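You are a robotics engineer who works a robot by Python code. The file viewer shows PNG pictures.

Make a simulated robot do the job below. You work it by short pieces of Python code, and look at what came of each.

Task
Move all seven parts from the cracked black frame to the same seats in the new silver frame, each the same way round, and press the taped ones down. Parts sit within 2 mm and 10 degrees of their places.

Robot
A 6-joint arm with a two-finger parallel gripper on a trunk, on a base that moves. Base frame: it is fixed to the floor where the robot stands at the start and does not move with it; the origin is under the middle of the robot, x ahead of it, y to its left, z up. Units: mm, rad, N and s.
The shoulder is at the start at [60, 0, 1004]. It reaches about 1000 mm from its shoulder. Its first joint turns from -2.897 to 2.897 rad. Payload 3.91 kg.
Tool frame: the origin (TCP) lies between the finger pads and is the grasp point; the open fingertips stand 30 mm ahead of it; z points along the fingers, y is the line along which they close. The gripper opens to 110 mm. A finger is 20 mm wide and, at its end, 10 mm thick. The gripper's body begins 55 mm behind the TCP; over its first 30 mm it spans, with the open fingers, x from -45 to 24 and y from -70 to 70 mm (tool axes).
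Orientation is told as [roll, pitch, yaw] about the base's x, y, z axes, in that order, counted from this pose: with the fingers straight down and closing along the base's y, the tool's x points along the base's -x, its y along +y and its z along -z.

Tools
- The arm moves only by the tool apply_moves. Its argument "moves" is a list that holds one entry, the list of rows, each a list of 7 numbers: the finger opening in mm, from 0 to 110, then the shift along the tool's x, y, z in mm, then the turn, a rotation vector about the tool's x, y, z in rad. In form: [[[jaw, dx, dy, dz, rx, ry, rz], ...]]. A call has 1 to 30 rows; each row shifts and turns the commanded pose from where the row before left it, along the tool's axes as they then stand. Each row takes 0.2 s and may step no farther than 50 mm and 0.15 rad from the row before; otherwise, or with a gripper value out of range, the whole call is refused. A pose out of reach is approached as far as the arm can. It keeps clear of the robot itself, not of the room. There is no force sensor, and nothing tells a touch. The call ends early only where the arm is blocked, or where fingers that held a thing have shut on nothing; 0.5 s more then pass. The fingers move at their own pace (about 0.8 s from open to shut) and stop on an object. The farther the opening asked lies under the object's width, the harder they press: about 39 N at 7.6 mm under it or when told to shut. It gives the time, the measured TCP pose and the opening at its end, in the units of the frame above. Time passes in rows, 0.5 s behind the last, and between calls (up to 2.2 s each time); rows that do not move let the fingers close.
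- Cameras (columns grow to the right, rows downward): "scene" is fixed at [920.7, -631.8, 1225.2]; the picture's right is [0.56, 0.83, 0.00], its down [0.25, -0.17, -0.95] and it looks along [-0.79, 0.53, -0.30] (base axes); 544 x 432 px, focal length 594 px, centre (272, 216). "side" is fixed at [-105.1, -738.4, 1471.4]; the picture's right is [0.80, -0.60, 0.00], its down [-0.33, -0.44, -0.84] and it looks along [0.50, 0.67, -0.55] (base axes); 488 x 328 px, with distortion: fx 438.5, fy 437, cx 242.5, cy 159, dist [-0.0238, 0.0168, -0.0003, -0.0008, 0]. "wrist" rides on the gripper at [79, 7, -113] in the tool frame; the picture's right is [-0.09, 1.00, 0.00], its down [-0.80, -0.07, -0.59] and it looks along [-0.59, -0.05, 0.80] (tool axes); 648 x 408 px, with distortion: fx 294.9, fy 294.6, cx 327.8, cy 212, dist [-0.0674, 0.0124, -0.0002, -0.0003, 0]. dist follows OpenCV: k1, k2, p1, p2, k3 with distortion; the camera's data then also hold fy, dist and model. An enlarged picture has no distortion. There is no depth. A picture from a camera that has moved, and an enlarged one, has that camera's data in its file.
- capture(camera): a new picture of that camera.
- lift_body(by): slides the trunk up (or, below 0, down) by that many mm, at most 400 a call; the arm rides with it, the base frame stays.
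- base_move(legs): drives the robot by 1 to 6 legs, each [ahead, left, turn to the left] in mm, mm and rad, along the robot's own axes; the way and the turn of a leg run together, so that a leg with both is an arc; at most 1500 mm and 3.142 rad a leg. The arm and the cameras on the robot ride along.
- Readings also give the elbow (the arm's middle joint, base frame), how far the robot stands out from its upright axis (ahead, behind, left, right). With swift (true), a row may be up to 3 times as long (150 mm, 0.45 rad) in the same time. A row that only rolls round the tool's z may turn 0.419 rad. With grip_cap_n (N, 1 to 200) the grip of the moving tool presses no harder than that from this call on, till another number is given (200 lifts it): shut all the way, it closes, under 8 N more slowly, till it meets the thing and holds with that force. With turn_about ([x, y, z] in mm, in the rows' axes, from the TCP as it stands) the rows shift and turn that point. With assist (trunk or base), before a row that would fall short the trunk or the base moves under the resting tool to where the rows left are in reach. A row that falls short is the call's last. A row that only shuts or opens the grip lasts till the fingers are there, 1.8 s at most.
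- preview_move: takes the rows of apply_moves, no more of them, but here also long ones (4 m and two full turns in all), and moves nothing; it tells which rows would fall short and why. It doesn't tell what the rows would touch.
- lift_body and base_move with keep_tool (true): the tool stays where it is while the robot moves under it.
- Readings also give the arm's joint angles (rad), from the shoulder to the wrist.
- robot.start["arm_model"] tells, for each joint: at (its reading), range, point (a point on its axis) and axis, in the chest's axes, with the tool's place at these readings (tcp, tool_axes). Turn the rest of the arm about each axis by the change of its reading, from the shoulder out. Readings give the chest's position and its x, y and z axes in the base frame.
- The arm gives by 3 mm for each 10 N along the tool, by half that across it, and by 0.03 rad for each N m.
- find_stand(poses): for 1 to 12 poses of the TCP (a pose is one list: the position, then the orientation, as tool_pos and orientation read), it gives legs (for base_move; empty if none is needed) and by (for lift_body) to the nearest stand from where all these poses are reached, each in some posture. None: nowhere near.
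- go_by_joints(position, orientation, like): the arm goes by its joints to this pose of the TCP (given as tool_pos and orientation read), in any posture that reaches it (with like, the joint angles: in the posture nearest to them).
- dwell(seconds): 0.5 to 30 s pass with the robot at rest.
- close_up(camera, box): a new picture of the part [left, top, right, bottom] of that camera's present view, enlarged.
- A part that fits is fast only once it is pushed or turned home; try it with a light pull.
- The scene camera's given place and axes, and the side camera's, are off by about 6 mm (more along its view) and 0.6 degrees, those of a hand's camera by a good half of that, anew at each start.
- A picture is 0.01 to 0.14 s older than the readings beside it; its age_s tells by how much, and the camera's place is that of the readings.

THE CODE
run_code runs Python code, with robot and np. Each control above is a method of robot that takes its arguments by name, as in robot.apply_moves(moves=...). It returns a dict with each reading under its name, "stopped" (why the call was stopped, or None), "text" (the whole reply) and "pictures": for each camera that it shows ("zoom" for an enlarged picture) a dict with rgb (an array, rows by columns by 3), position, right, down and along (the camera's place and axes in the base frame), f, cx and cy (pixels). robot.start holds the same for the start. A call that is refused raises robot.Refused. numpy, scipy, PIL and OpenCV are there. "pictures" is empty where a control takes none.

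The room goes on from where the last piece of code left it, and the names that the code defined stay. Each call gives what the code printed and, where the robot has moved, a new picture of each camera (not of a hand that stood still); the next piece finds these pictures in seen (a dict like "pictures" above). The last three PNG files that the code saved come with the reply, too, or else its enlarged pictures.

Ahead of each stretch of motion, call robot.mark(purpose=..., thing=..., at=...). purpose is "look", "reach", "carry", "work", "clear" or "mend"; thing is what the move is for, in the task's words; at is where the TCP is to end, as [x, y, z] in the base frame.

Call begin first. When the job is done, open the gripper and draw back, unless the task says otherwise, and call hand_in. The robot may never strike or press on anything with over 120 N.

Request:
begin()

```text
The code runs in /workdir/runs/start0.
time: 0.0
tool_pos: [12.9, -325.2, 1203.0]
orientation: [-0.001, 0.0, -0.003]
grip_width: 109.9
joint angles: [1.513, 0.021, 0.0, 1.485, 0.0, 1.634, -1.511]
elbow: [57.3, 40.6, 1434.1]
trunk travel left (down, up): [-419.0, 121.0]
robot x, y, heading: [-0.2, 2.3, 0.002]
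stands out: [280.0, 280.0, 280.0, 396.0]
chest position: [-0.2, -1.1, 1003.7]
chest axes: [[1.0, 0.0, 0.0006], [0.0, 1.0, 0.0006], [-0.0006, -0.0006, 1.0]]
at 0 s; pictures: scene, wrist, side
```

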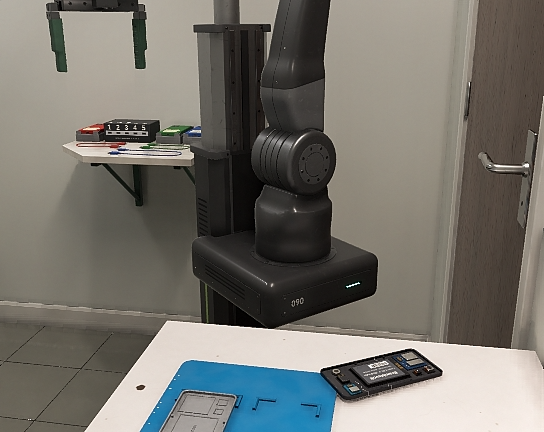

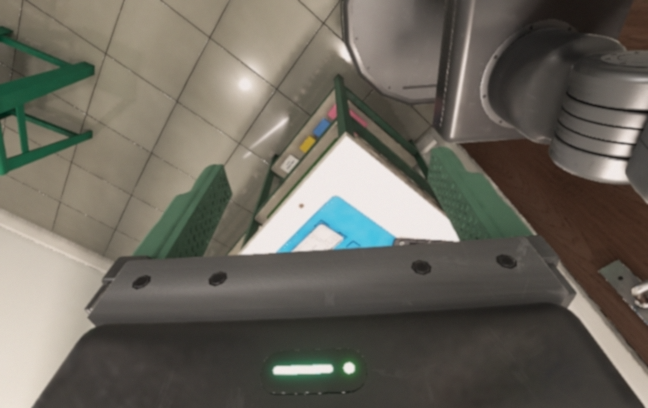

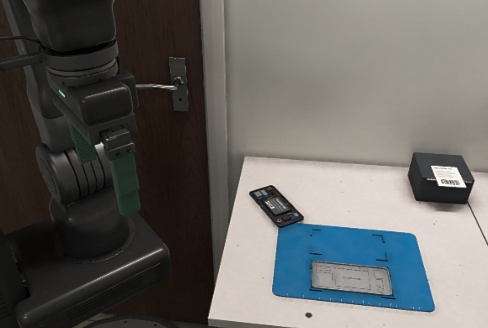

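```python
from PIL import Image
import cv2
print(robot.start.keys())
print(robot.start['text'])
print(robot.start['arm_model'])
for k,p in robot.start['pictures'].items():
    print(k,{a:b for a,b in p.items() if a!='rgb'})
z1=robot.close_up(camera='scene',box=[310,325,450,425])
z2=robot.close_up(camera='side',box=[235,170,325,240])
z3=robot.close_up(camera='side',box=[300,240,410,315])
for z in (z1,z2,z3):
    p=z['pictures']['zoom']; print(p['rgb'].shape,{a:b for a,b in p.items() if a!='rgb'})
```

```text
dict_keys(['stopped', 'text', 'time', 'tool_pos', 'orientation', 'grip_width', 'joint angles', 'elbow', 'trunk travel left (down, up)', 'robot x, y, heading', 'stands out', 'chest position', 'chest axes', 'pictures', 'arm_model'])
time: 0.0
tool_pos: [12.9, -325.2, 1203.0]
orientation: [-0.001, 0.0, -0.003]
grip_width: 109.9
joint angles: [1.513, 0.021, 0.0, 1.485, 0.0, 1.634, -1.511]
elbow: [57.3, 40.6, 1434.1]
trunk travel left (down, up): [-419.0, 121.0]
robot x, y, heading: [-0.2, 2.3, 0.002]
stands out: [280.0, 280.0, 280.0, 396.0]
chest position: [-0.2, -1.1, 1003.7]
chest axes: [[1.0, 0.0, 0.0006], [0.0, 1.0, 0.0006], [-0.0006, -0.0006, 1.0]]
{'at': [1.51268, 0.02164, 0.0, 1.48475, -0.00052, 1.6345, -1.51093], 'range': [[-2.86234, 2.86234], [-1.46608, 2.05949], [0.0, 0.0], [0.03491, 2.6529], [-2.86234, 2.86234], [-2.00713, 2.00713], [-3.00197, 3.00197]], 'point': [[60.5, 0.5, -179.9], [60.6, 0.6, 0.1], [60.8, -2.1, 129.1], [58.4, 41.5, 431.0], [65.3, -76.5, 388.6], [14.5, -324.1, 404.6], [14.4, -324.2, 334.6]], 'axis': [[-0.0006, -0.0006, -1.0], [0.9983, 0.0582, -0.0006], [0.0, 0.0, 0.0], [0.9983, 0.0582, -0.0006], [0.0581, -0.9962, 0.065], [0.9983, 0.0581, -0.0012], [-0.0011, -0.0015, -1.0]], 'slides': [False, False, False, False, False, False, False], 'tcp':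 [14.3, -324.4, 199.6], 'tool_axes': [[-1.0, 0.0018, 0.0011], [0.0018, 1.0, -0.0015], [-0.0011, -0.0015, -1.0]]}
scene {'position': array([ 920.7, -631.8, 1225.2]), 'right': array([0.5574, 0.8302, 0.    ]), 'down': array([ 0.2521, -0.1693, -0.9528]), 'along': array([-0.791 ,  0.5311, -0.3037]), 'f': 593.5, 'cx': 272.0, 'cy': 216.0, 'age_s': 0.119}
wrist {'position': array([ -64.9, -318.9, 1315.6]), 'right': array([ 0.09 ,  0.996, -0.001]), 'down': array([ 0.8004, -0.0718,  0.5952]), 'along': array([ 0.5927, -0.0545, -0.8036]), 'f': 294.9, 'cx': 327.8, 'cy': 212.0, 'fy': 294.6, 'dist': array([-0.0674,  0.0124, -0.0002, -0.0003,  0.    ]), 'model': 'radial', 'age_s': 0.117}
side {'position': array([-105.1, -738.4, 1471.4]), 'right': array([ 0.7991, -0.6012,  0.    ]), 'down': array([-0.33  , -0.4386, -0.8359]), 'along': array([ 0.5025,  0.668 , -0.5489]), 'f': 438.5, 'cx': 242.5, 'cy': 159.0, 'fy': 437.0, 'dist': array([-0.0238,  0.0168, -0.0003, -0.0008,  0.    ]), 'model': 'radial', 'age_s': 0.133}
(432, 544, 3) {'position': array([ 920.7, -631.8, 1225.2]), 'right': array([0.5574, 0.8302, 0.    ]), 'down': array([ 0.2521, -0.1693, -0.9528]), 'along': array([-0.791 ,  0.5311, -0.3037]), 'f': 2306.0, 'cx': -147.7, 'cy': -401.8, 'age_s': 0.119}
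(327, 488, 3) {'position': array([-105.1, -738.4, 1471.4]), 'right': array([ 0.7991, -0.6012,  0.    ]), 'down': array([-0.33  , -0.4386, -0.8359]), 'along': array([ 0.5025,  0.668 , -0.5489]), 'f': 2040.2, 'cx': 68.9, 'cy': -51.6, 'age_s': 0.133}
(327, 488, 3) {'position': array([-105.1, -738.4, 1471.4]), 'right': array([ 0.7991, -0.6012,  0.    ]), 'down': array([-0.33  , -0.4386, -0.8359]), 'along': array([ 0.5025,  0.668 , -0.5489]), 'f': 1886.2, 'cx': -242.7, 'cy': -350.4, 'age_s': 0.133}
at 0 s; pictures: 002_zoom.png, 003_zoom.png, 004_zoom.png
```

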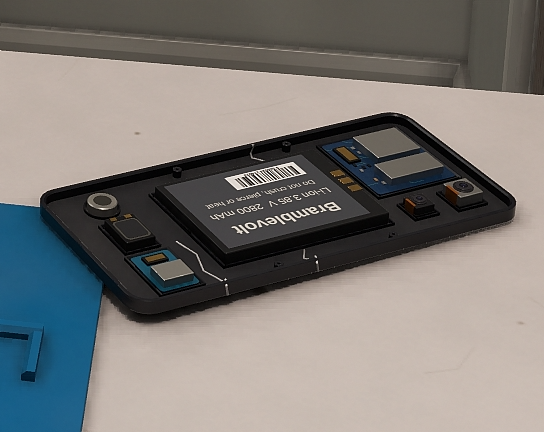

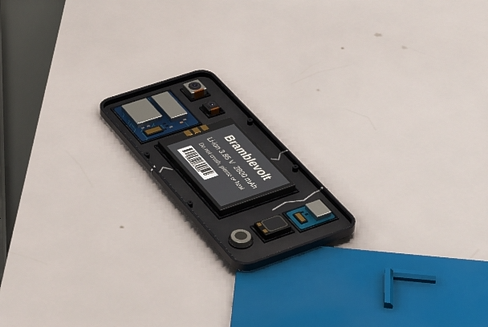

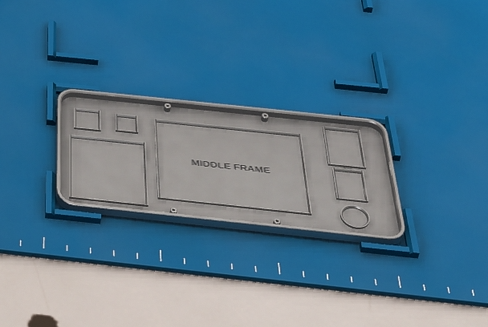

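```python
import os
def zoom(cam,box):
    return robot.close_up(camera=cam,box=[float(b) for b in box])['pictures']['zoom']
def save(p,name,s=2):
    im=p['rgb'] if isinstance(p,dict) else p
    im=cv2.resize(np.asarray(im,dtype=np.uint8),None,fx=s,fy=s,interpolation=cv2.INTER_CUBIC)
    Image.fromarray(im).save(name)
A1=zoom('scene',[312,345,402,417])
A2=zoom('scene',[362,330,452,402])
A3=zoom('side',[238,178,320,233])
save(A1,'A1.png');save(A2,'A2.png');save(A3,'A3.png',2.5)
```

```text
at 0 s; pictures: A1.png, A2.png, A3.png
```

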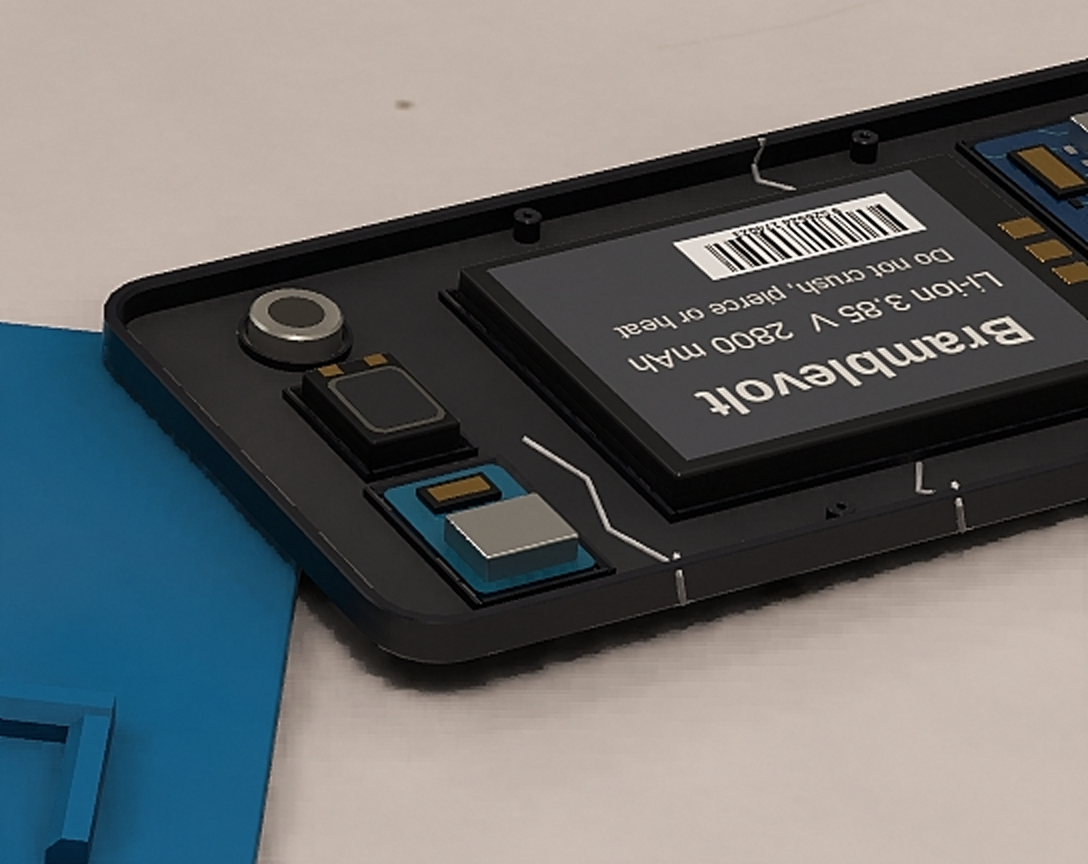

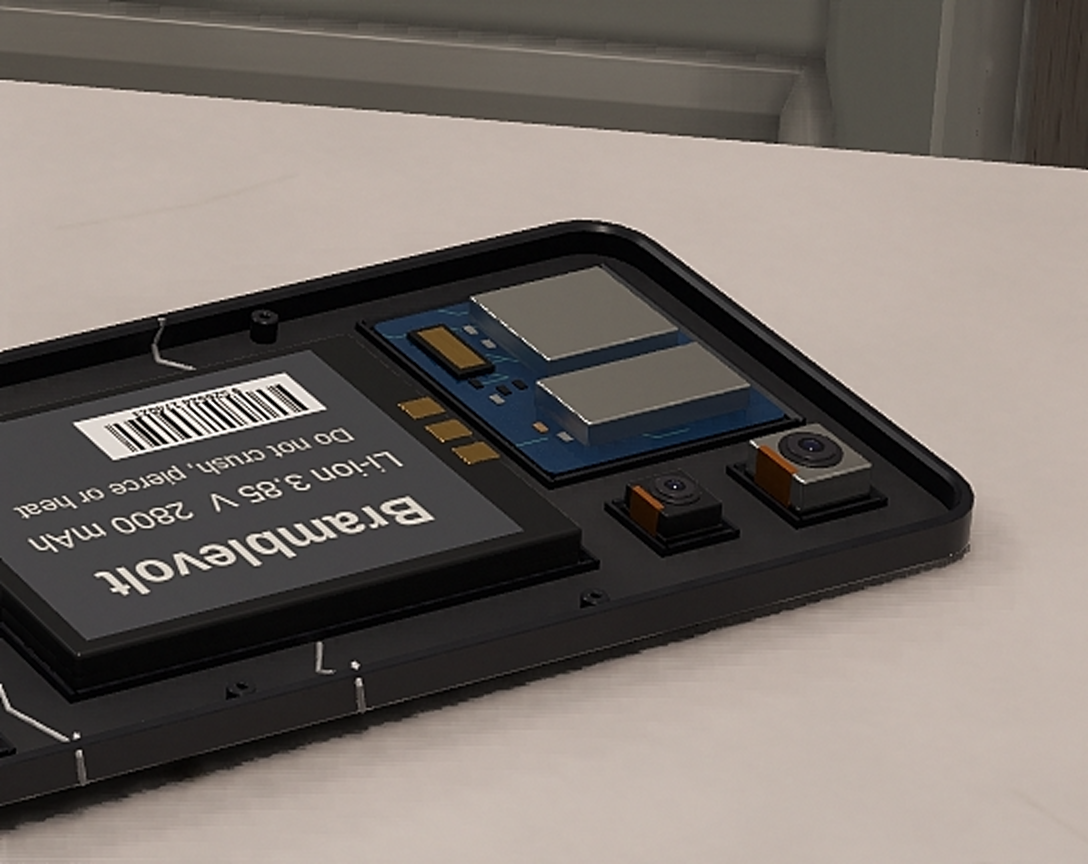

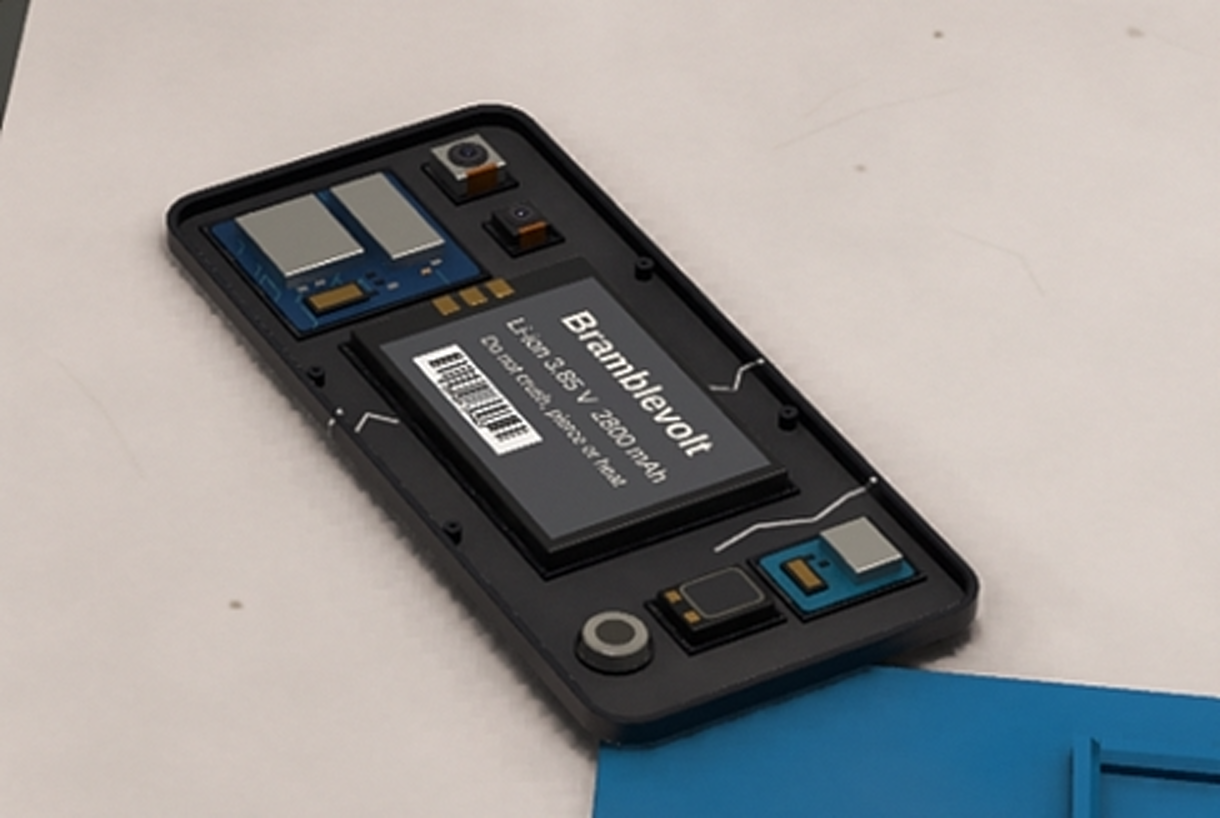

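```python
B1=zoom('scene',[155,360,245,432])
B2=zoom('side',[300,250,382,305])
B3=zoom('side',[330,252,412,307])
save(B1,'B1.png');save(B2,'B2.png',2.5);save(B3,'B3.png',2.5)
```

```text
at 0 s; pictures: B1.png, B2.png, B3.png
```

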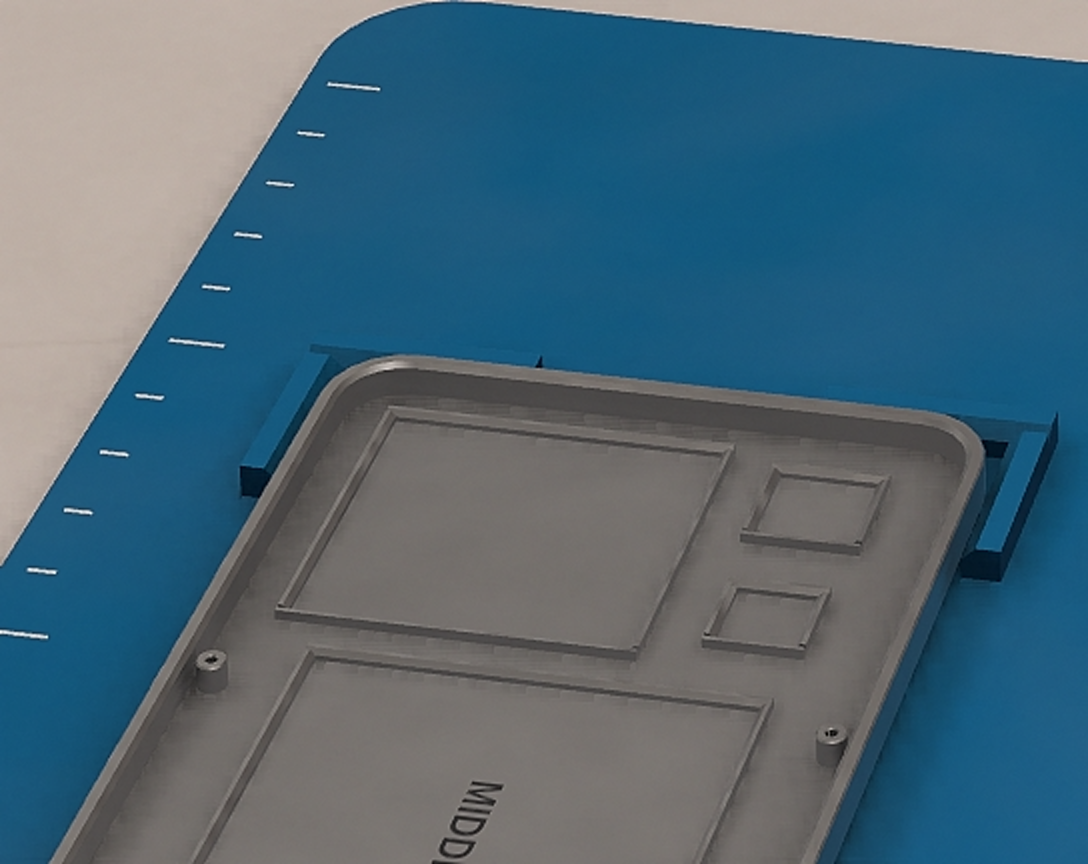

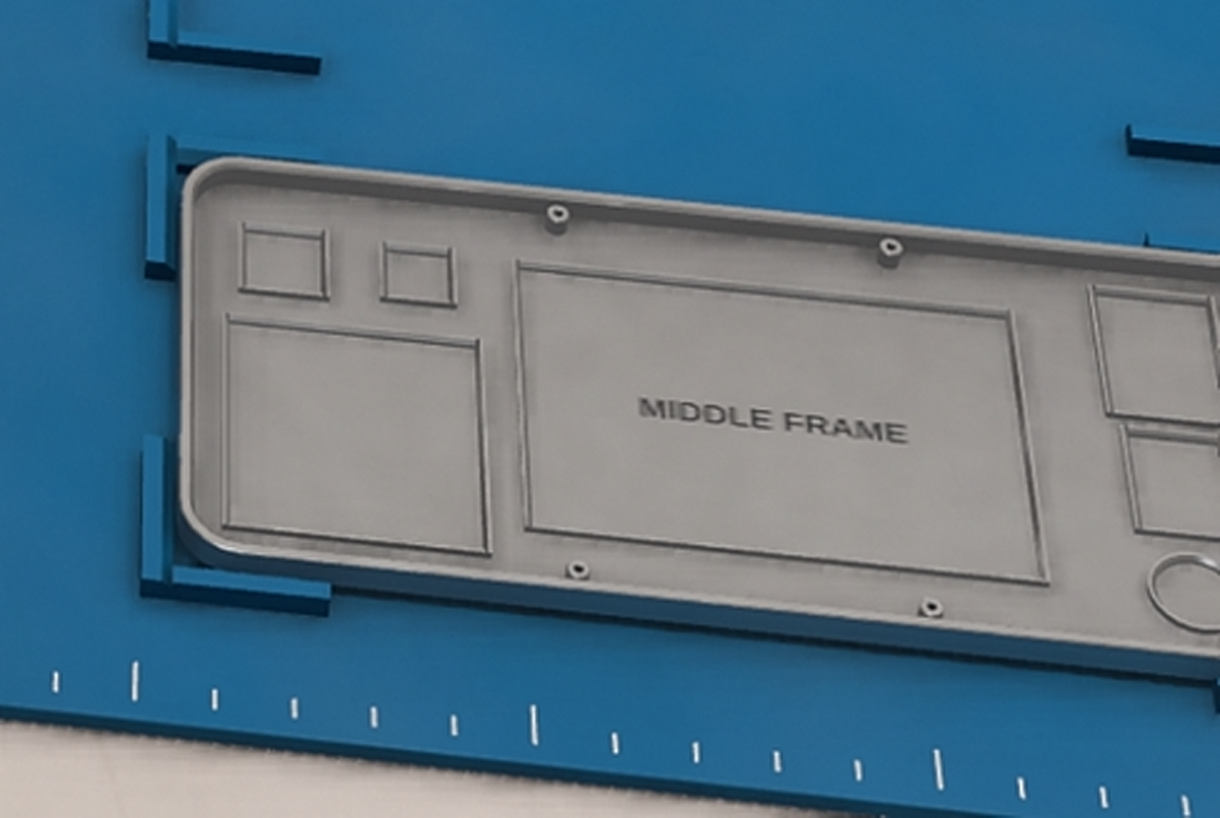

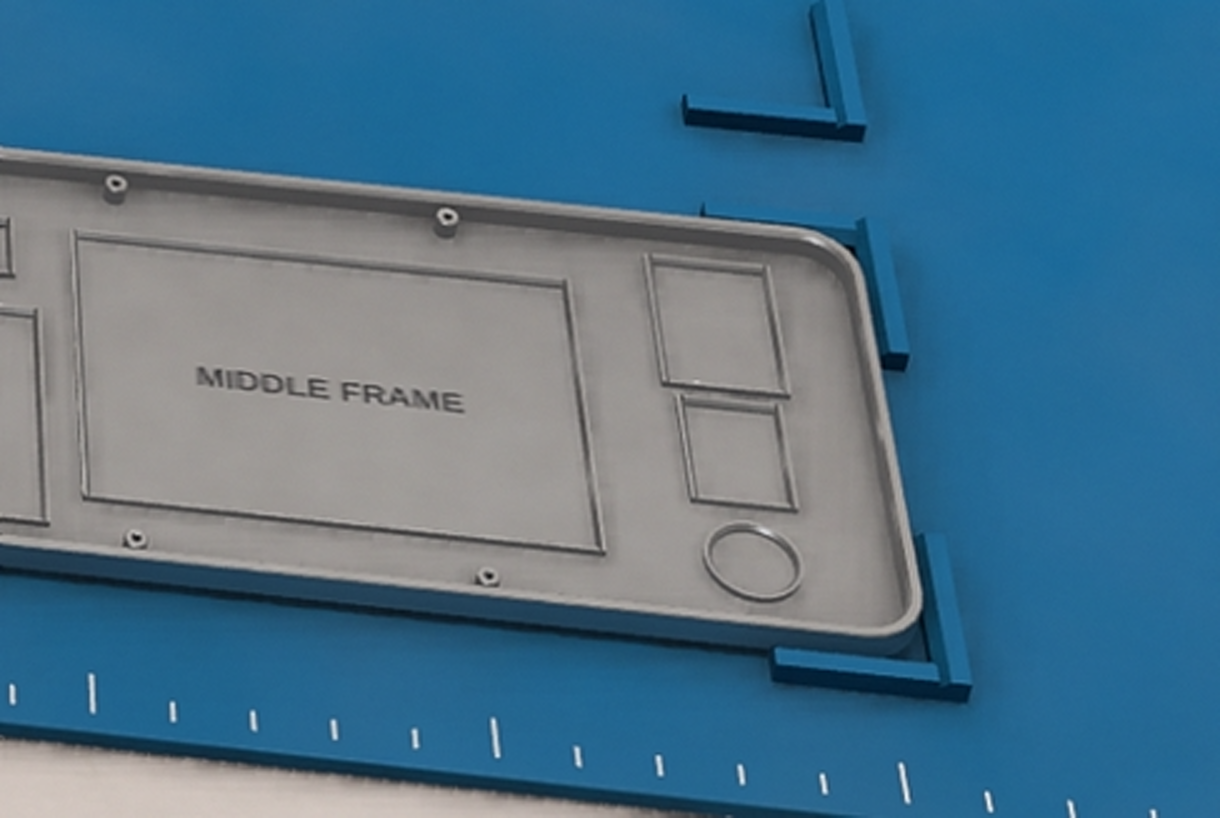

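```python
np.set_printoptions(precision=2,suppress=True,linewidth=160)
def ray(p,uv,s=1):
    u=(uv[0]+0.5)/s-0.5; v=(uv[1]+0.5)/s-0.5
    x=(u-p['cx'])/p['f']; y=(v-p['cy'])/p.get('fy',p['f'])
    if 'dist' in p:
        K=np.eye(3); xy=cv2.undistortPoints(np.array([[[x,y]]],float),K,np.array(p['dist'],float))[0,0]; x,y=xy
    d=np.array(p['along'])+x*np.array(p['right'])+y*np.array(p['down'])
    return np.array(p['position'],float),d/np.linalg.norm(d)
def tri(rays):
    A=np.zeros((3,3));b=np.zeros(3)
    for o,d in rays:
        M=np.eye(3)-np.outer(d,d);A+=M;b+=M@o
    X=np.linalg.solve(A,b)
    return X,[round(float(np.linalg.norm(np.cross(X-o,d))),2) for o,d in rays]
def onz(p,uv,z,s=1):
    o,d=ray(p,uv,s);return o+d*(z-o[2])/d[2]
pairs={
's_boss1':((B1,(211,659)),(B2,(577,569))),
's_boss2':((B1,(831,733)),(B2,(557,213))),
's_mb1':((B1,(388,407)),(B2,(222,527))),
's_mb2':((B1,(736,446)),(B2,(226,314))),
's_mb3':((B1,(638,649)),(B2,(481,339))),
's_mb4':((B1,(276,608)),(B2,(492,551))),
'vib':((A1,(295,311)),(A3,(615,633))),
'b_boss3':((A1,(527,215)),(A3,(452,528))),
'b_boss1':((A1,(865,138)),(A3,(316,373))),
'sub1':((A1,(444,515)),(A3,(857,574))),
'sub2':((A1,(536,492)),(A3,(820,529))),
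'sub3':((A1,(578,536)),(A3,(866,517))),
'sub4':((A1,(487,559)),(A3,(903,560))),
'm11':((A2,(470,297)),(A3,(286,277))),
'm12':((A2,(600,265)),(A3,(235,216))),
'm13':((A2,(680,328)),(A3,(314,194))),
'm14':((A2,(549,361)),(A3,(364,253))),
'm21':((A2,(535,381)),(A3,(393,258))),
'm22':((A2,(694,341)),(A3,(329,186))),
'm23':((A2,(750,385)),(A3,(381,172))),
'm24':((A2,(590,426)),(A3,(444,242))),
'rcam':((A2,(811,445)),(A3,(467,152))),
'fcam':((A2,(675,485)),(A3,(520,212))),
}
P0={}
for k,((p,a),(q,b)) in pairs.items():
    X,e=tri([ray(p,a,2),ray(q,b,2.5)]);P0[k]=X;print(k,X,e)
```

```text
s_boss1 [ 379.31 -402.81  804.99] [2.81, 2.81]
s_boss2 [ 422.32 -359.5   805.63] [3.05, 3.05]
s_mb1 [ 348.72 -369.25  802.84] [3.01, 3.01]
s_mb2 [ 374.71 -343.66  803.32] [2.95, 2.95]
s_mb3 [ 398.88 -367.6   803.72] [2.83, 2.83]
s_mb4 [ 373.66 -393.45  803.56] [2.85, 2.85]
vib [ 414.21 -189.41  806.75] [3.8, 3.8]
b_boss3 [ 411.35 -153.94  804.92] [3.83, 3.83]
b_boss1 [ 419.02 -110.35  803.86] [3.89, 3.89]
sub1 [ 452.65 -201.92  807.43] [3.65, 3.65]
sub2 [ 454.85 -191.22  807.68] [3.97, 3.97]
sub3 [ 462.91 -192.9   807.41] [3.75, 3.75]
sub4 [ 460.83 -203.44  807.27] [3.49, 3.49]
m11 [429.75 -89.06 804.9 ] [4.0, 4.0]
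m12 [432.93 -71.47 804.96] [4.2, 4.2]
m13 [447.47 -74.26 804.83] [3.98, 3.98]
m14 [444.2  -91.57 804.77] [3.92, 3.92]
m21 [446.67 -96.21 805.24] [4.11, 4.11]
m22 [450.35 -74.86 805.14] [4.33, 4.33]
m23 [460.07 -76.63 804.92] [4.14, 4.14]
m24 [456.32 -97.75 805.05] [4.08, 4.08]
rcam [473.9  -82.49 806.48] [4.06, 4.06]
fcam [ 470.75 -100.09  806.06] [4.08, 4.08]
at 0 s; pictures: none, as the robot has not moved
```

```python
F1=zoom('scene',[40,0,160,90])
F2=zoom('side',[60,115,170,225])
F3=zoom('wrist',[120,130,330,270])
save(F1,'F1.png');save(F2,'F2.png',2.5);save(F3,'F3.png',1.5)
```

```text
at 0 s; pictures: F1.png, F2.png, F3.png
```

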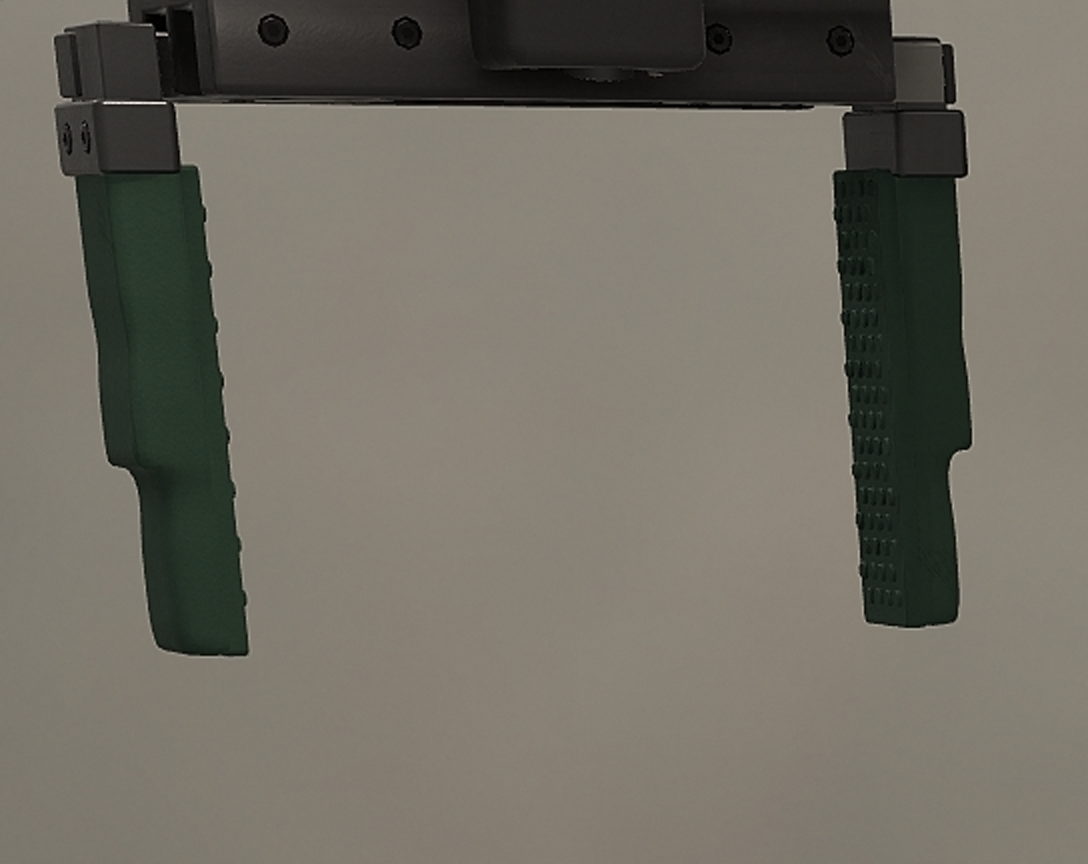

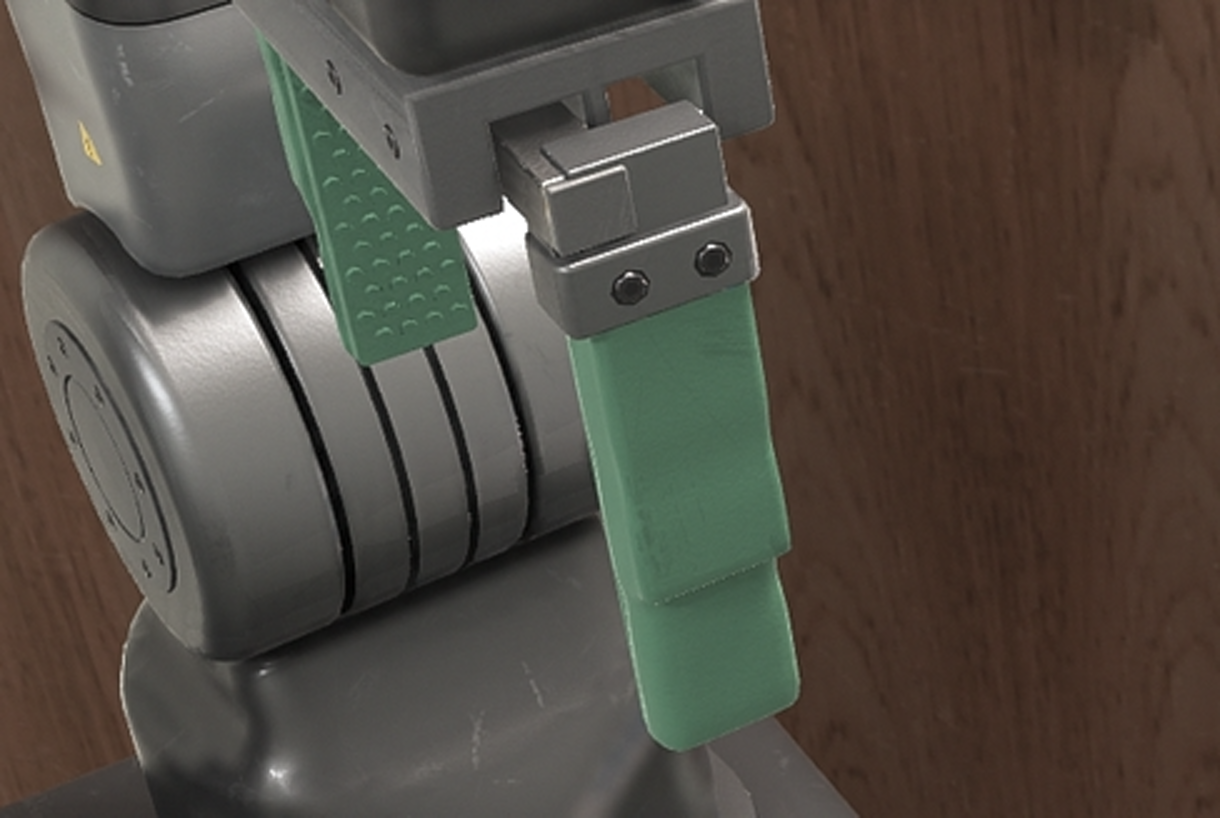

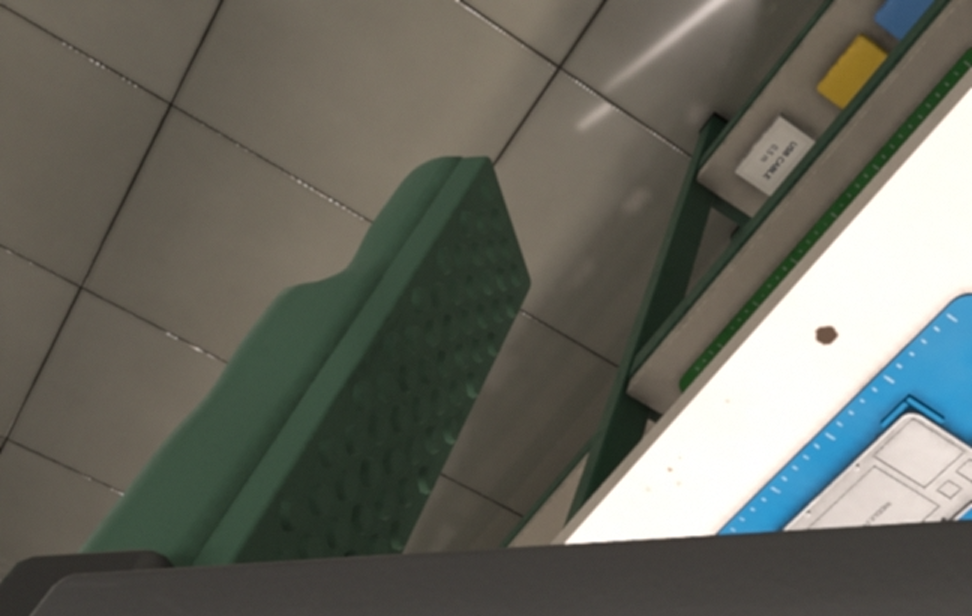

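```python
from scipy.spatial.transform import Rotation as Rot
from scipy.optimize import least_squares
def proj(p,X,s=1):
    X=np.asarray(X,float);d=X-np.array(p['position'])
    z=d@np.array(p['along']);x=d@np.array(p['right'])/z;y=d@np.array(p['down'])/z
    if 'dist' in p:
        k1,k2,p1,p2,k3=p['dist'];r2=x*x+y*y;c=1+k1*r2+k2*r2*r2+k3*r2**3
        x,y=x*c+2*p1*x*y+p2*(r2+2*x*x),y*c+p1*(r2+2*y*y)+2*p2*x*y
    u=x*p['f']+p['cx'];v=y*p.get('fy',p['f'])+p['cy']
    return np.stack([(u+.5)*s-.5,(v+.5)*s-.5],-1)
def corr(p,e):
    q=dict(p);M=np.array([p['right'],p['down'],p['along']],float).T
    U,_,V=np.linalg.svd(M);M=U@V
    q['position']=np.array(p['position'])+M@e[:3]
    M=M@Rot.from_rotvec(e[3:6]).as_matrix()
    q['right'],q['down'],q['along']=M.T
    return q
R0=np.diag([-1.,1,-1])
def Rtool(o): return Rot.from_euler('xyz',o).as_matrix()@R0
st=robot.start
Rt=Rtool(st['orientation']);pt=np.array(st['tool_pos'])
fo=[(F1,2,'scene',(866,624),(10,55,30)),(F1,2,'scene',(906,627),(-10,55,30)),(F1,2,'scene',(248,655),(-10,-55,30)),(F2,2.5,'side',(366,365),(10,55,30)),(F2,2.5,'side',(477,328),(-10,55,30))]
keys=list(pairs)
def res(x):
    e={'scene':x[:6],'side':x[6:12]};r=[x[:6]/[4,4,6,.007,.007,.007],x[6:12]/[4,4,6,.007,.007,.007]]
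    for i,k in enumerate(keys):
        (p,a),(q,b)=pairs[k];X=x[12+3*i:15+3*i]
        r+= [(proj(corr(p,e['scene']),X,2)-a)/1.5,(proj(corr(q,e['side']),X,2.5)-b)/1.5]
    for p,s,c,uv,l in fo:
        r.append((proj(corr(p,e[c]),pt+Rt@np.array(l),s)-uv)/8)
    return np.concatenate(r)
x0=np.concatenate([np.zeros(12)]+[P0[k] for k in keys])
sol=least_squares(res,x0,x_scale='jac');x=sol.x
E={'scene':x[:6],'side':x[6:12]}
print(x[:3],x[3:6]*1000,x[6:9],x[9:12]*1000,sol.cost,sol.fun[-10:])
P1={k:x[12+3*i:15+3*i] for i,k in enumerate(keys)}
for k in keys:print(k,P1[k])
def ortho(p,O,R,w,ur=(-85,85),vr=(-45,45),k=8,grid=10,gain=1.0,gamma=1.0):
    us=np.arange(ur[0]*k,ur[1]*k)/k;vs=np.arange(vr[1]*k,vr[0]*k,-1)/k
    U,V=np.meshgrid(us,vs);X=O+U[...,None]*R[:,0]+V[...,None]*R[:,1]+w*R[:,2]
    uv=proj(p,X).astype(np.float32)
    im=cv2.remap(np.asarray(p['rgb'],np.uint8),uv[...,0],uv[...,1],cv2.INTER_CUBIC)
    im=np.clip(255*(im/255.)**gamma*gain,0,255).astype(np.uint8)
    if grid:
        for u in np.arange(np.ceil(ur[0]/grid)*grid,ur[1],grid):
            for v in np.arange(np.ceil(vr[0]/grid)*grid,vr[1],grid):
                cv2.circle(im,(int(round((u-ur[0])*k)),int(round((vr[1]-v)*k))),1,(255,0,0),-1)
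            cv2.putText(im,'%g'%u,(int((u-ur[0])*k)-8,12),0,.4,(255,255,0),1)
        for v in np.arange(np.ceil(vr[0]/grid)*grid,vr[1],grid):
            cv2.putText(im,'%g'%v,(0,int((vr[1]-v)*k)+4),0,.4,(255,255,0),1)
    return im
def Rz(a): return Rot.from_euler('z',a).as_matrix()
cs=lambda p:corr(p,E['side']);cc=lambda p:corr(p,E['scene'])
zb=(P1['s_boss1'][2]+P1['s_boss2'][2])/2
sb=[onz(cs(B2),uv,zb,2.5) for uv in [(577,569),(557,213),(931,607),(890,246)]]
print(sb)
OS=np.mean(sb,0);d=sb[2]+sb[3]-sb[0]-sb[1];aS=np.arctan2(d[1],d[0]);print(OS,np.degrees(aS))
im1=ortho(cs(B2),OS,Rz(aS),-2);im2=ortho(cs(B3),OS,Rz(aS),-2)
im1[:,700:]=im2[:,700:];save(im1,'o1.png',1)
bb=[onz(cs(A3),uv,z,2.5) for uv,z in [((316,373),P1['b_boss1'][2]),((644,263),P1['b_boss1'][2]),((452,528),P1['b_boss3'][2]),((788,412),P1['b_boss3'][2])]]
OB=np.mean(bb,0);d=bb[2]+bb[3]-bb[0]-bb[1];aB=np.arctan2(d[1],d[0]);print(OB,np.degrees(aB))
RB=Rz(aB)@Rot.from_euler('y',-0.022).as_matrix()
save(ortho(cs(A3),OB,RB,0.5,gamma=.6),'o2.png',1)
im1=ortho(cc(A1),OB,RB,.5,gamma=.6);im2=ortho(cc(A2),OB,RB,.5,gamma=.6);im2[:,700:]=im1[:,700:];save(im2,'o3.png',1)
for k in keys:
    print(k,(P1[k]-OS)@Rz(aS) if k[:2]=='s_' else (P1[k]-OB)@RB)
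```

```text
[ 1.85 -3.54 -1.14] [5.55 1.45 5.51] [-0.66  1.53  4.35] [-0.94 -1.17  3.23] 11.323594439694244 [-0.36 -0.48  0.12 -0.16  0.94 -0.43 -0.35  0.75  0.62  0.27]
s_boss1 [ 373.84 -400.71  808.06]
s_boss2 [ 417.18 -357.28  808.  ]
s_mb1 [ 343.64 -367.24  806.28]
s_mb2 [ 369.79 -341.53  806.37]
s_mb3 [ 393.7  -365.41  806.48]
s_mb4 [ 368.29 -391.36  806.7 ]
vib [ 410.58 -187.2   809.04]
b_boss3 [ 407.99 -151.72  807.22]
b_boss1 [ 415.97 -108.1   806.06]
sub1 [ 448.91 -199.54  809.3 ]
sub2 [ 451.19 -188.91  809.43]
sub3 [ 459.24 -190.51  809.13]
sub4 [ 457.09 -200.99  809.09]
m11 [426.84 -86.78 806.95]
m12 [430.14 -69.22 806.91]
m13 [444.67 -71.92 806.68]
m14 [441.28 -89.23 806.68]
m21 [443.71 -93.9  807.07]
m22 [447.53 -72.59 806.86]
m23 [457.25 -74.29 806.6 ]
m24 [453.35 -95.41 806.78]
rcam [471.05 -80.08 808.02]
fcam [467.78 -97.71 807.63]
[array([ 373.9 , -400.57,  808.03]), array([ 417.22, -357.14,  808.03]), array([ 405.29, -431.99,  808.03]), array([ 448.68, -388.46,  808.03])]
[ 411.27 -394.54  808.03] -44.950482003074576
[ 442.21 -135.4   806.64] -100.376741806379
s_boss1 [-22.13 -30.82   0.03]
s_boss2 [-22.14  30.54  -0.03]
s_mb1 [-67.15 -28.46  -1.75]
s_mb2 [-66.81   8.21  -1.66]
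s_mb3 [-33.02   8.2   -1.55]
s_mb4 [-32.67 -28.12  -1.33]
vib [ 56.69 -21.78   1.15]
b_boss3 [ 22.23 -30.72   0.09]
b_boss1 [-22.14 -30.73  -0.1 ]
sub1 [61.93 18.15  1.29]
sub2 [51.07 18.47  1.67]
sub3 [51.18 26.69  1.36]
sub4 [61.88 26.45  1.08]
m11 [-45.04 -23.87   1.3 ]
m12 [-62.9  -23.79   1.65]
m13 [-62.87  -9.01   1.43]
m14 [-45.24  -9.23   1.03]
m21 [-41.07  -5.99   1.33]
m22 [-62.72  -6.08   1.6 ]
m23 [-62.81   3.79   1.34]
m24 [-41.33   3.76   1.05]
rcam [-59.57  18.41   2.69]
fcam [-41.65  18.36   1.9 ]
at 0 s; pictures: o1.png, o2.png, o3.png
```

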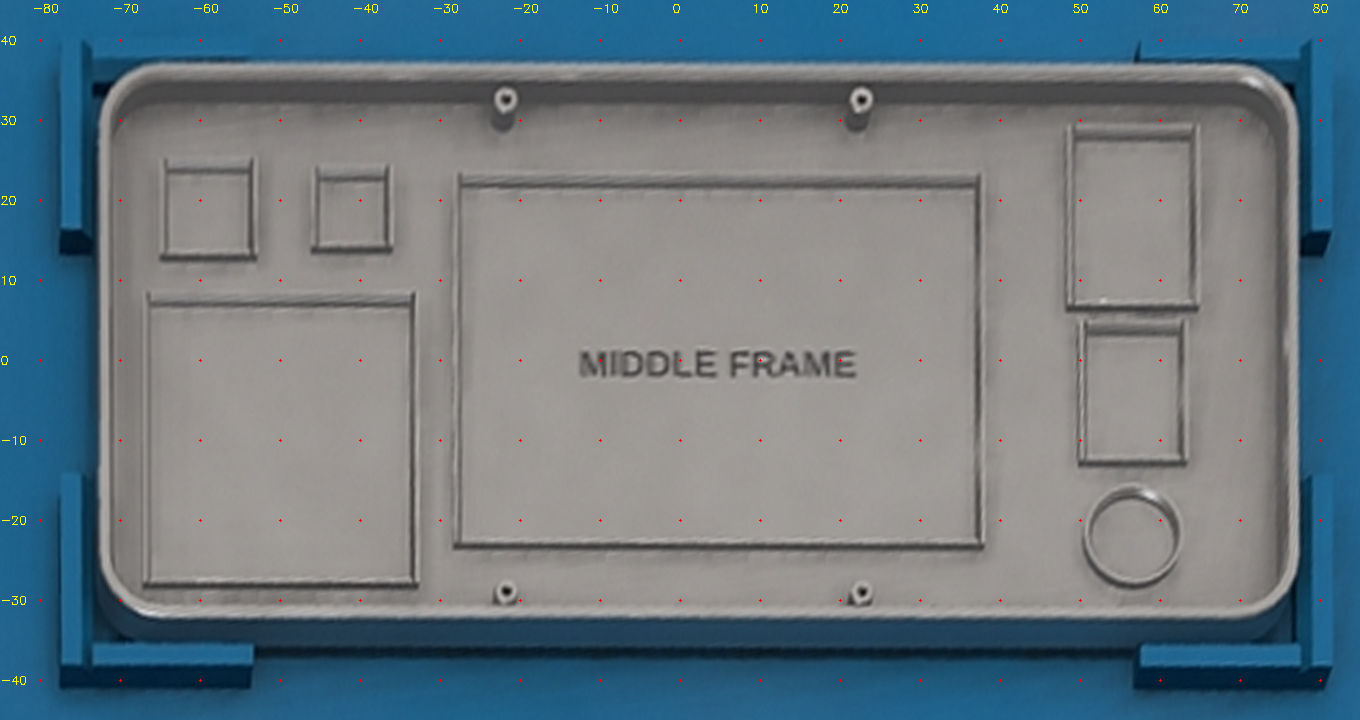

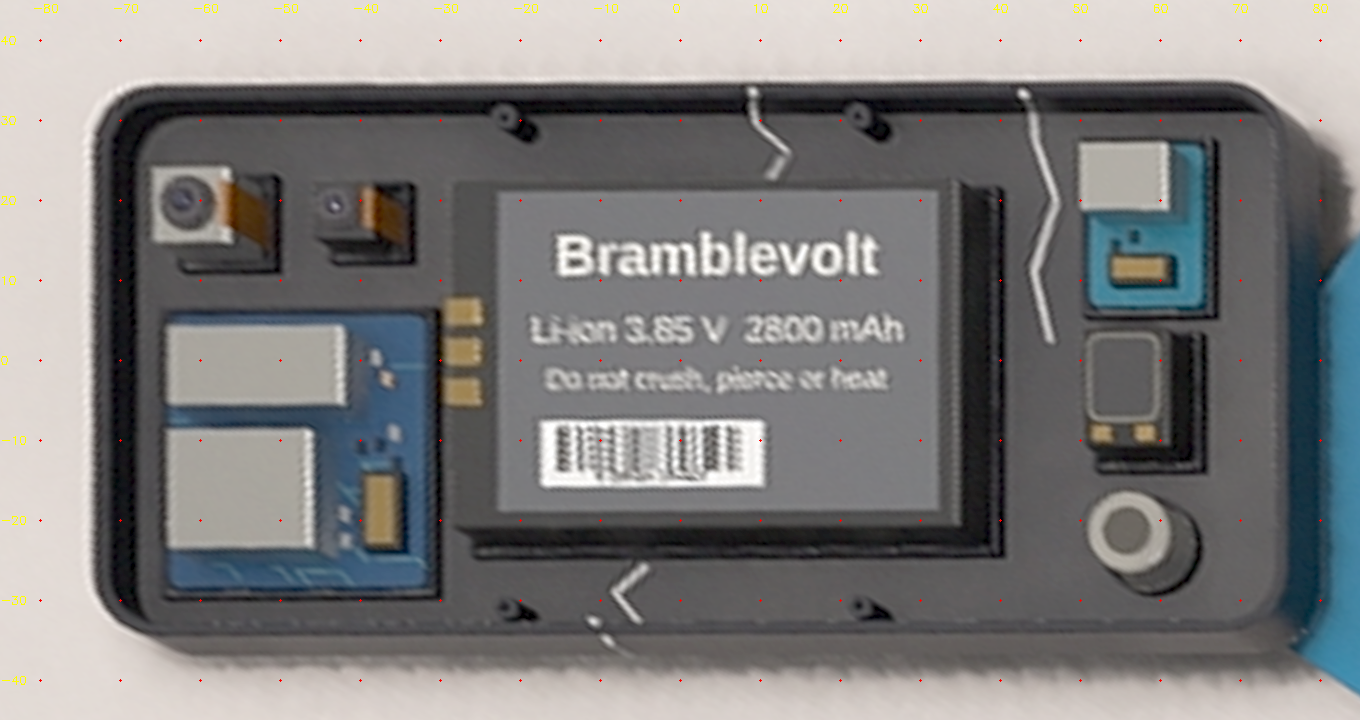

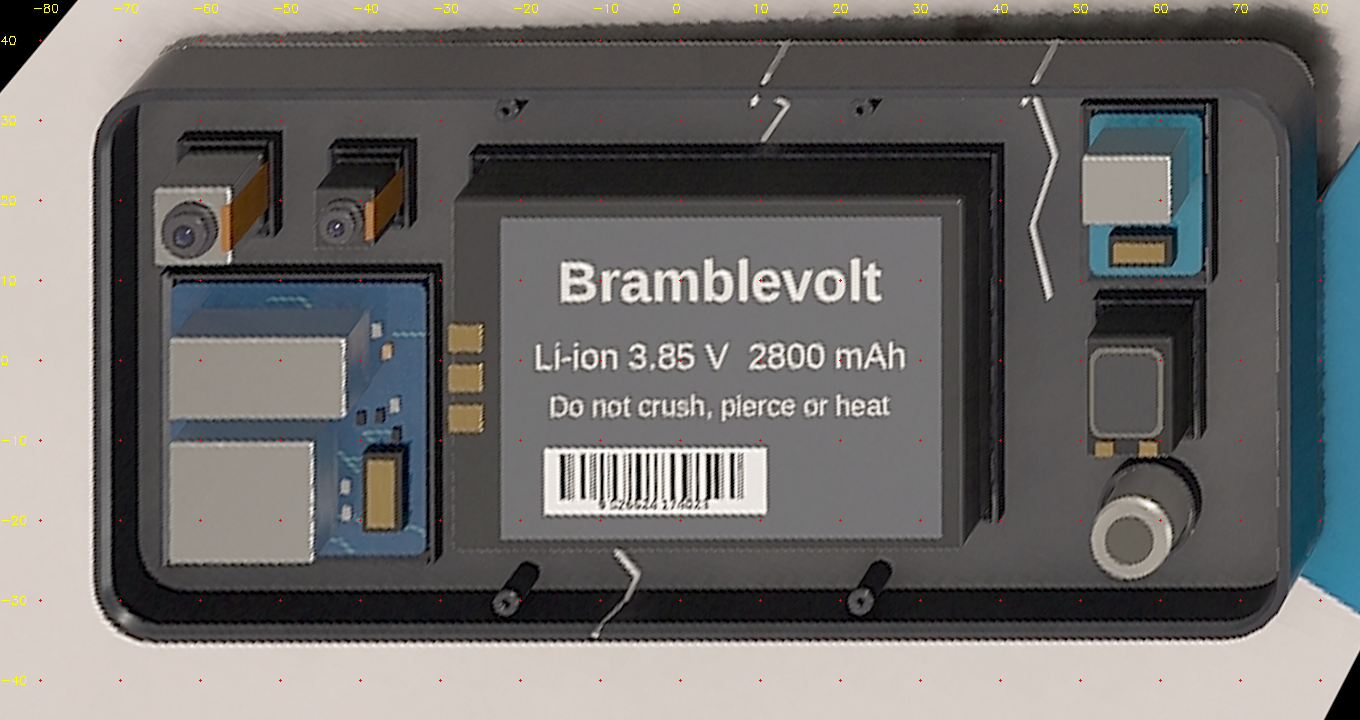

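```python
F4=zoom('scene',[20,20,110,92]);F5=zoom('scene',[95,20,185,92]);F6=zoom('wrist',[160,140,268,208]);F7=zoom('wrist',[395,125,503,193])
def crop(p,c,hw,s,gamma=1.0,lines=None,pts=None,hh=None):
    hh=hh or hw
    x0=int(round(c[0]-hw));y0=int(round(c[1]-hh))
    M=np.array([[s,0,(0.5-x0)*s-.5],[0,s,(0.5-y0)*s-.5]],float)
    im=cv2.warpAffine(np.asarray(p['rgb'],np.uint8),M,(int(2*hw*s),int(2*hh*s)),flags=cv2.INTER_CUBIC)
    im=np.ascontiguousarray(np.clip(255*(im/255.)**gamma,0,255).astype(np.uint8))
    T=lambda X:(proj(p,X)@M[:,:2].T+M[:,2])
    for L in (lines or []):
        col=(255,0,0)
        if isinstance(L,tuple): L,col=L
        cv2.polylines(im,[np.round(T(L)*16).astype(np.int32)],False,col,1,cv2.LINE_AA,4)
    for X in (pts if pts is not None else []):
        q=T(X);cv2.circle(im,(int(round(q[0]*16)),int(round(q[1]*16))),24,(255,0,0),-1,cv2.LINE_AA,4)
    return im
def fbox(pt,Rt,w,sg,t=10,h=6):
    L=[]
    for z in (30,30-h):
        L.append(np.array([[10,sg*w/2,z],[-10,sg*w/2,z],[-10,sg*(w/2+t),z],[10,sg*(w/2+t),z],[10,sg*w/2,z]])@Rt.T+pt)
    for i in range(4):L.append(np.array([L[0][i],L[1][i]]))
    return L
ims=[]
for p,sg in ((cc(F4),-1),(cc(F5),1)):
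    c=proj(p,pt+Rt@[0,sg*60,22]);ims.append(crop(p,c,50,6,.6,fbox(pt,Rt,110,sg)))
save(np.hstack(ims),'f.png',1)
ims=[]
for p,sg in ((F6,-1),(F7,1)):
    c=proj(p,pt+Rt@[0,sg*60,27]);ims.append(crop(p,c,160,2,.6,fbox(pt,Rt,110,sg)))
save(np.hstack(ims),'g.png',1)
print({a:b for a,b in F6.items() if a!='rgb'})
```

```text
{'position': array([ -64.9, -318.9, 1315.6]), 'right': array([ 0.09,  1.  , -0.  ]), 'down': array([ 0.8 , -0.07,  0.6 ]), 'along': array([ 0.59, -0.05, -0.8 ]), 'f': 1705.3, 'cx': 994.6, 'cy': 430.4, 'age_s': 0.117}
at 0 s; pictures: f.png, g.png
```

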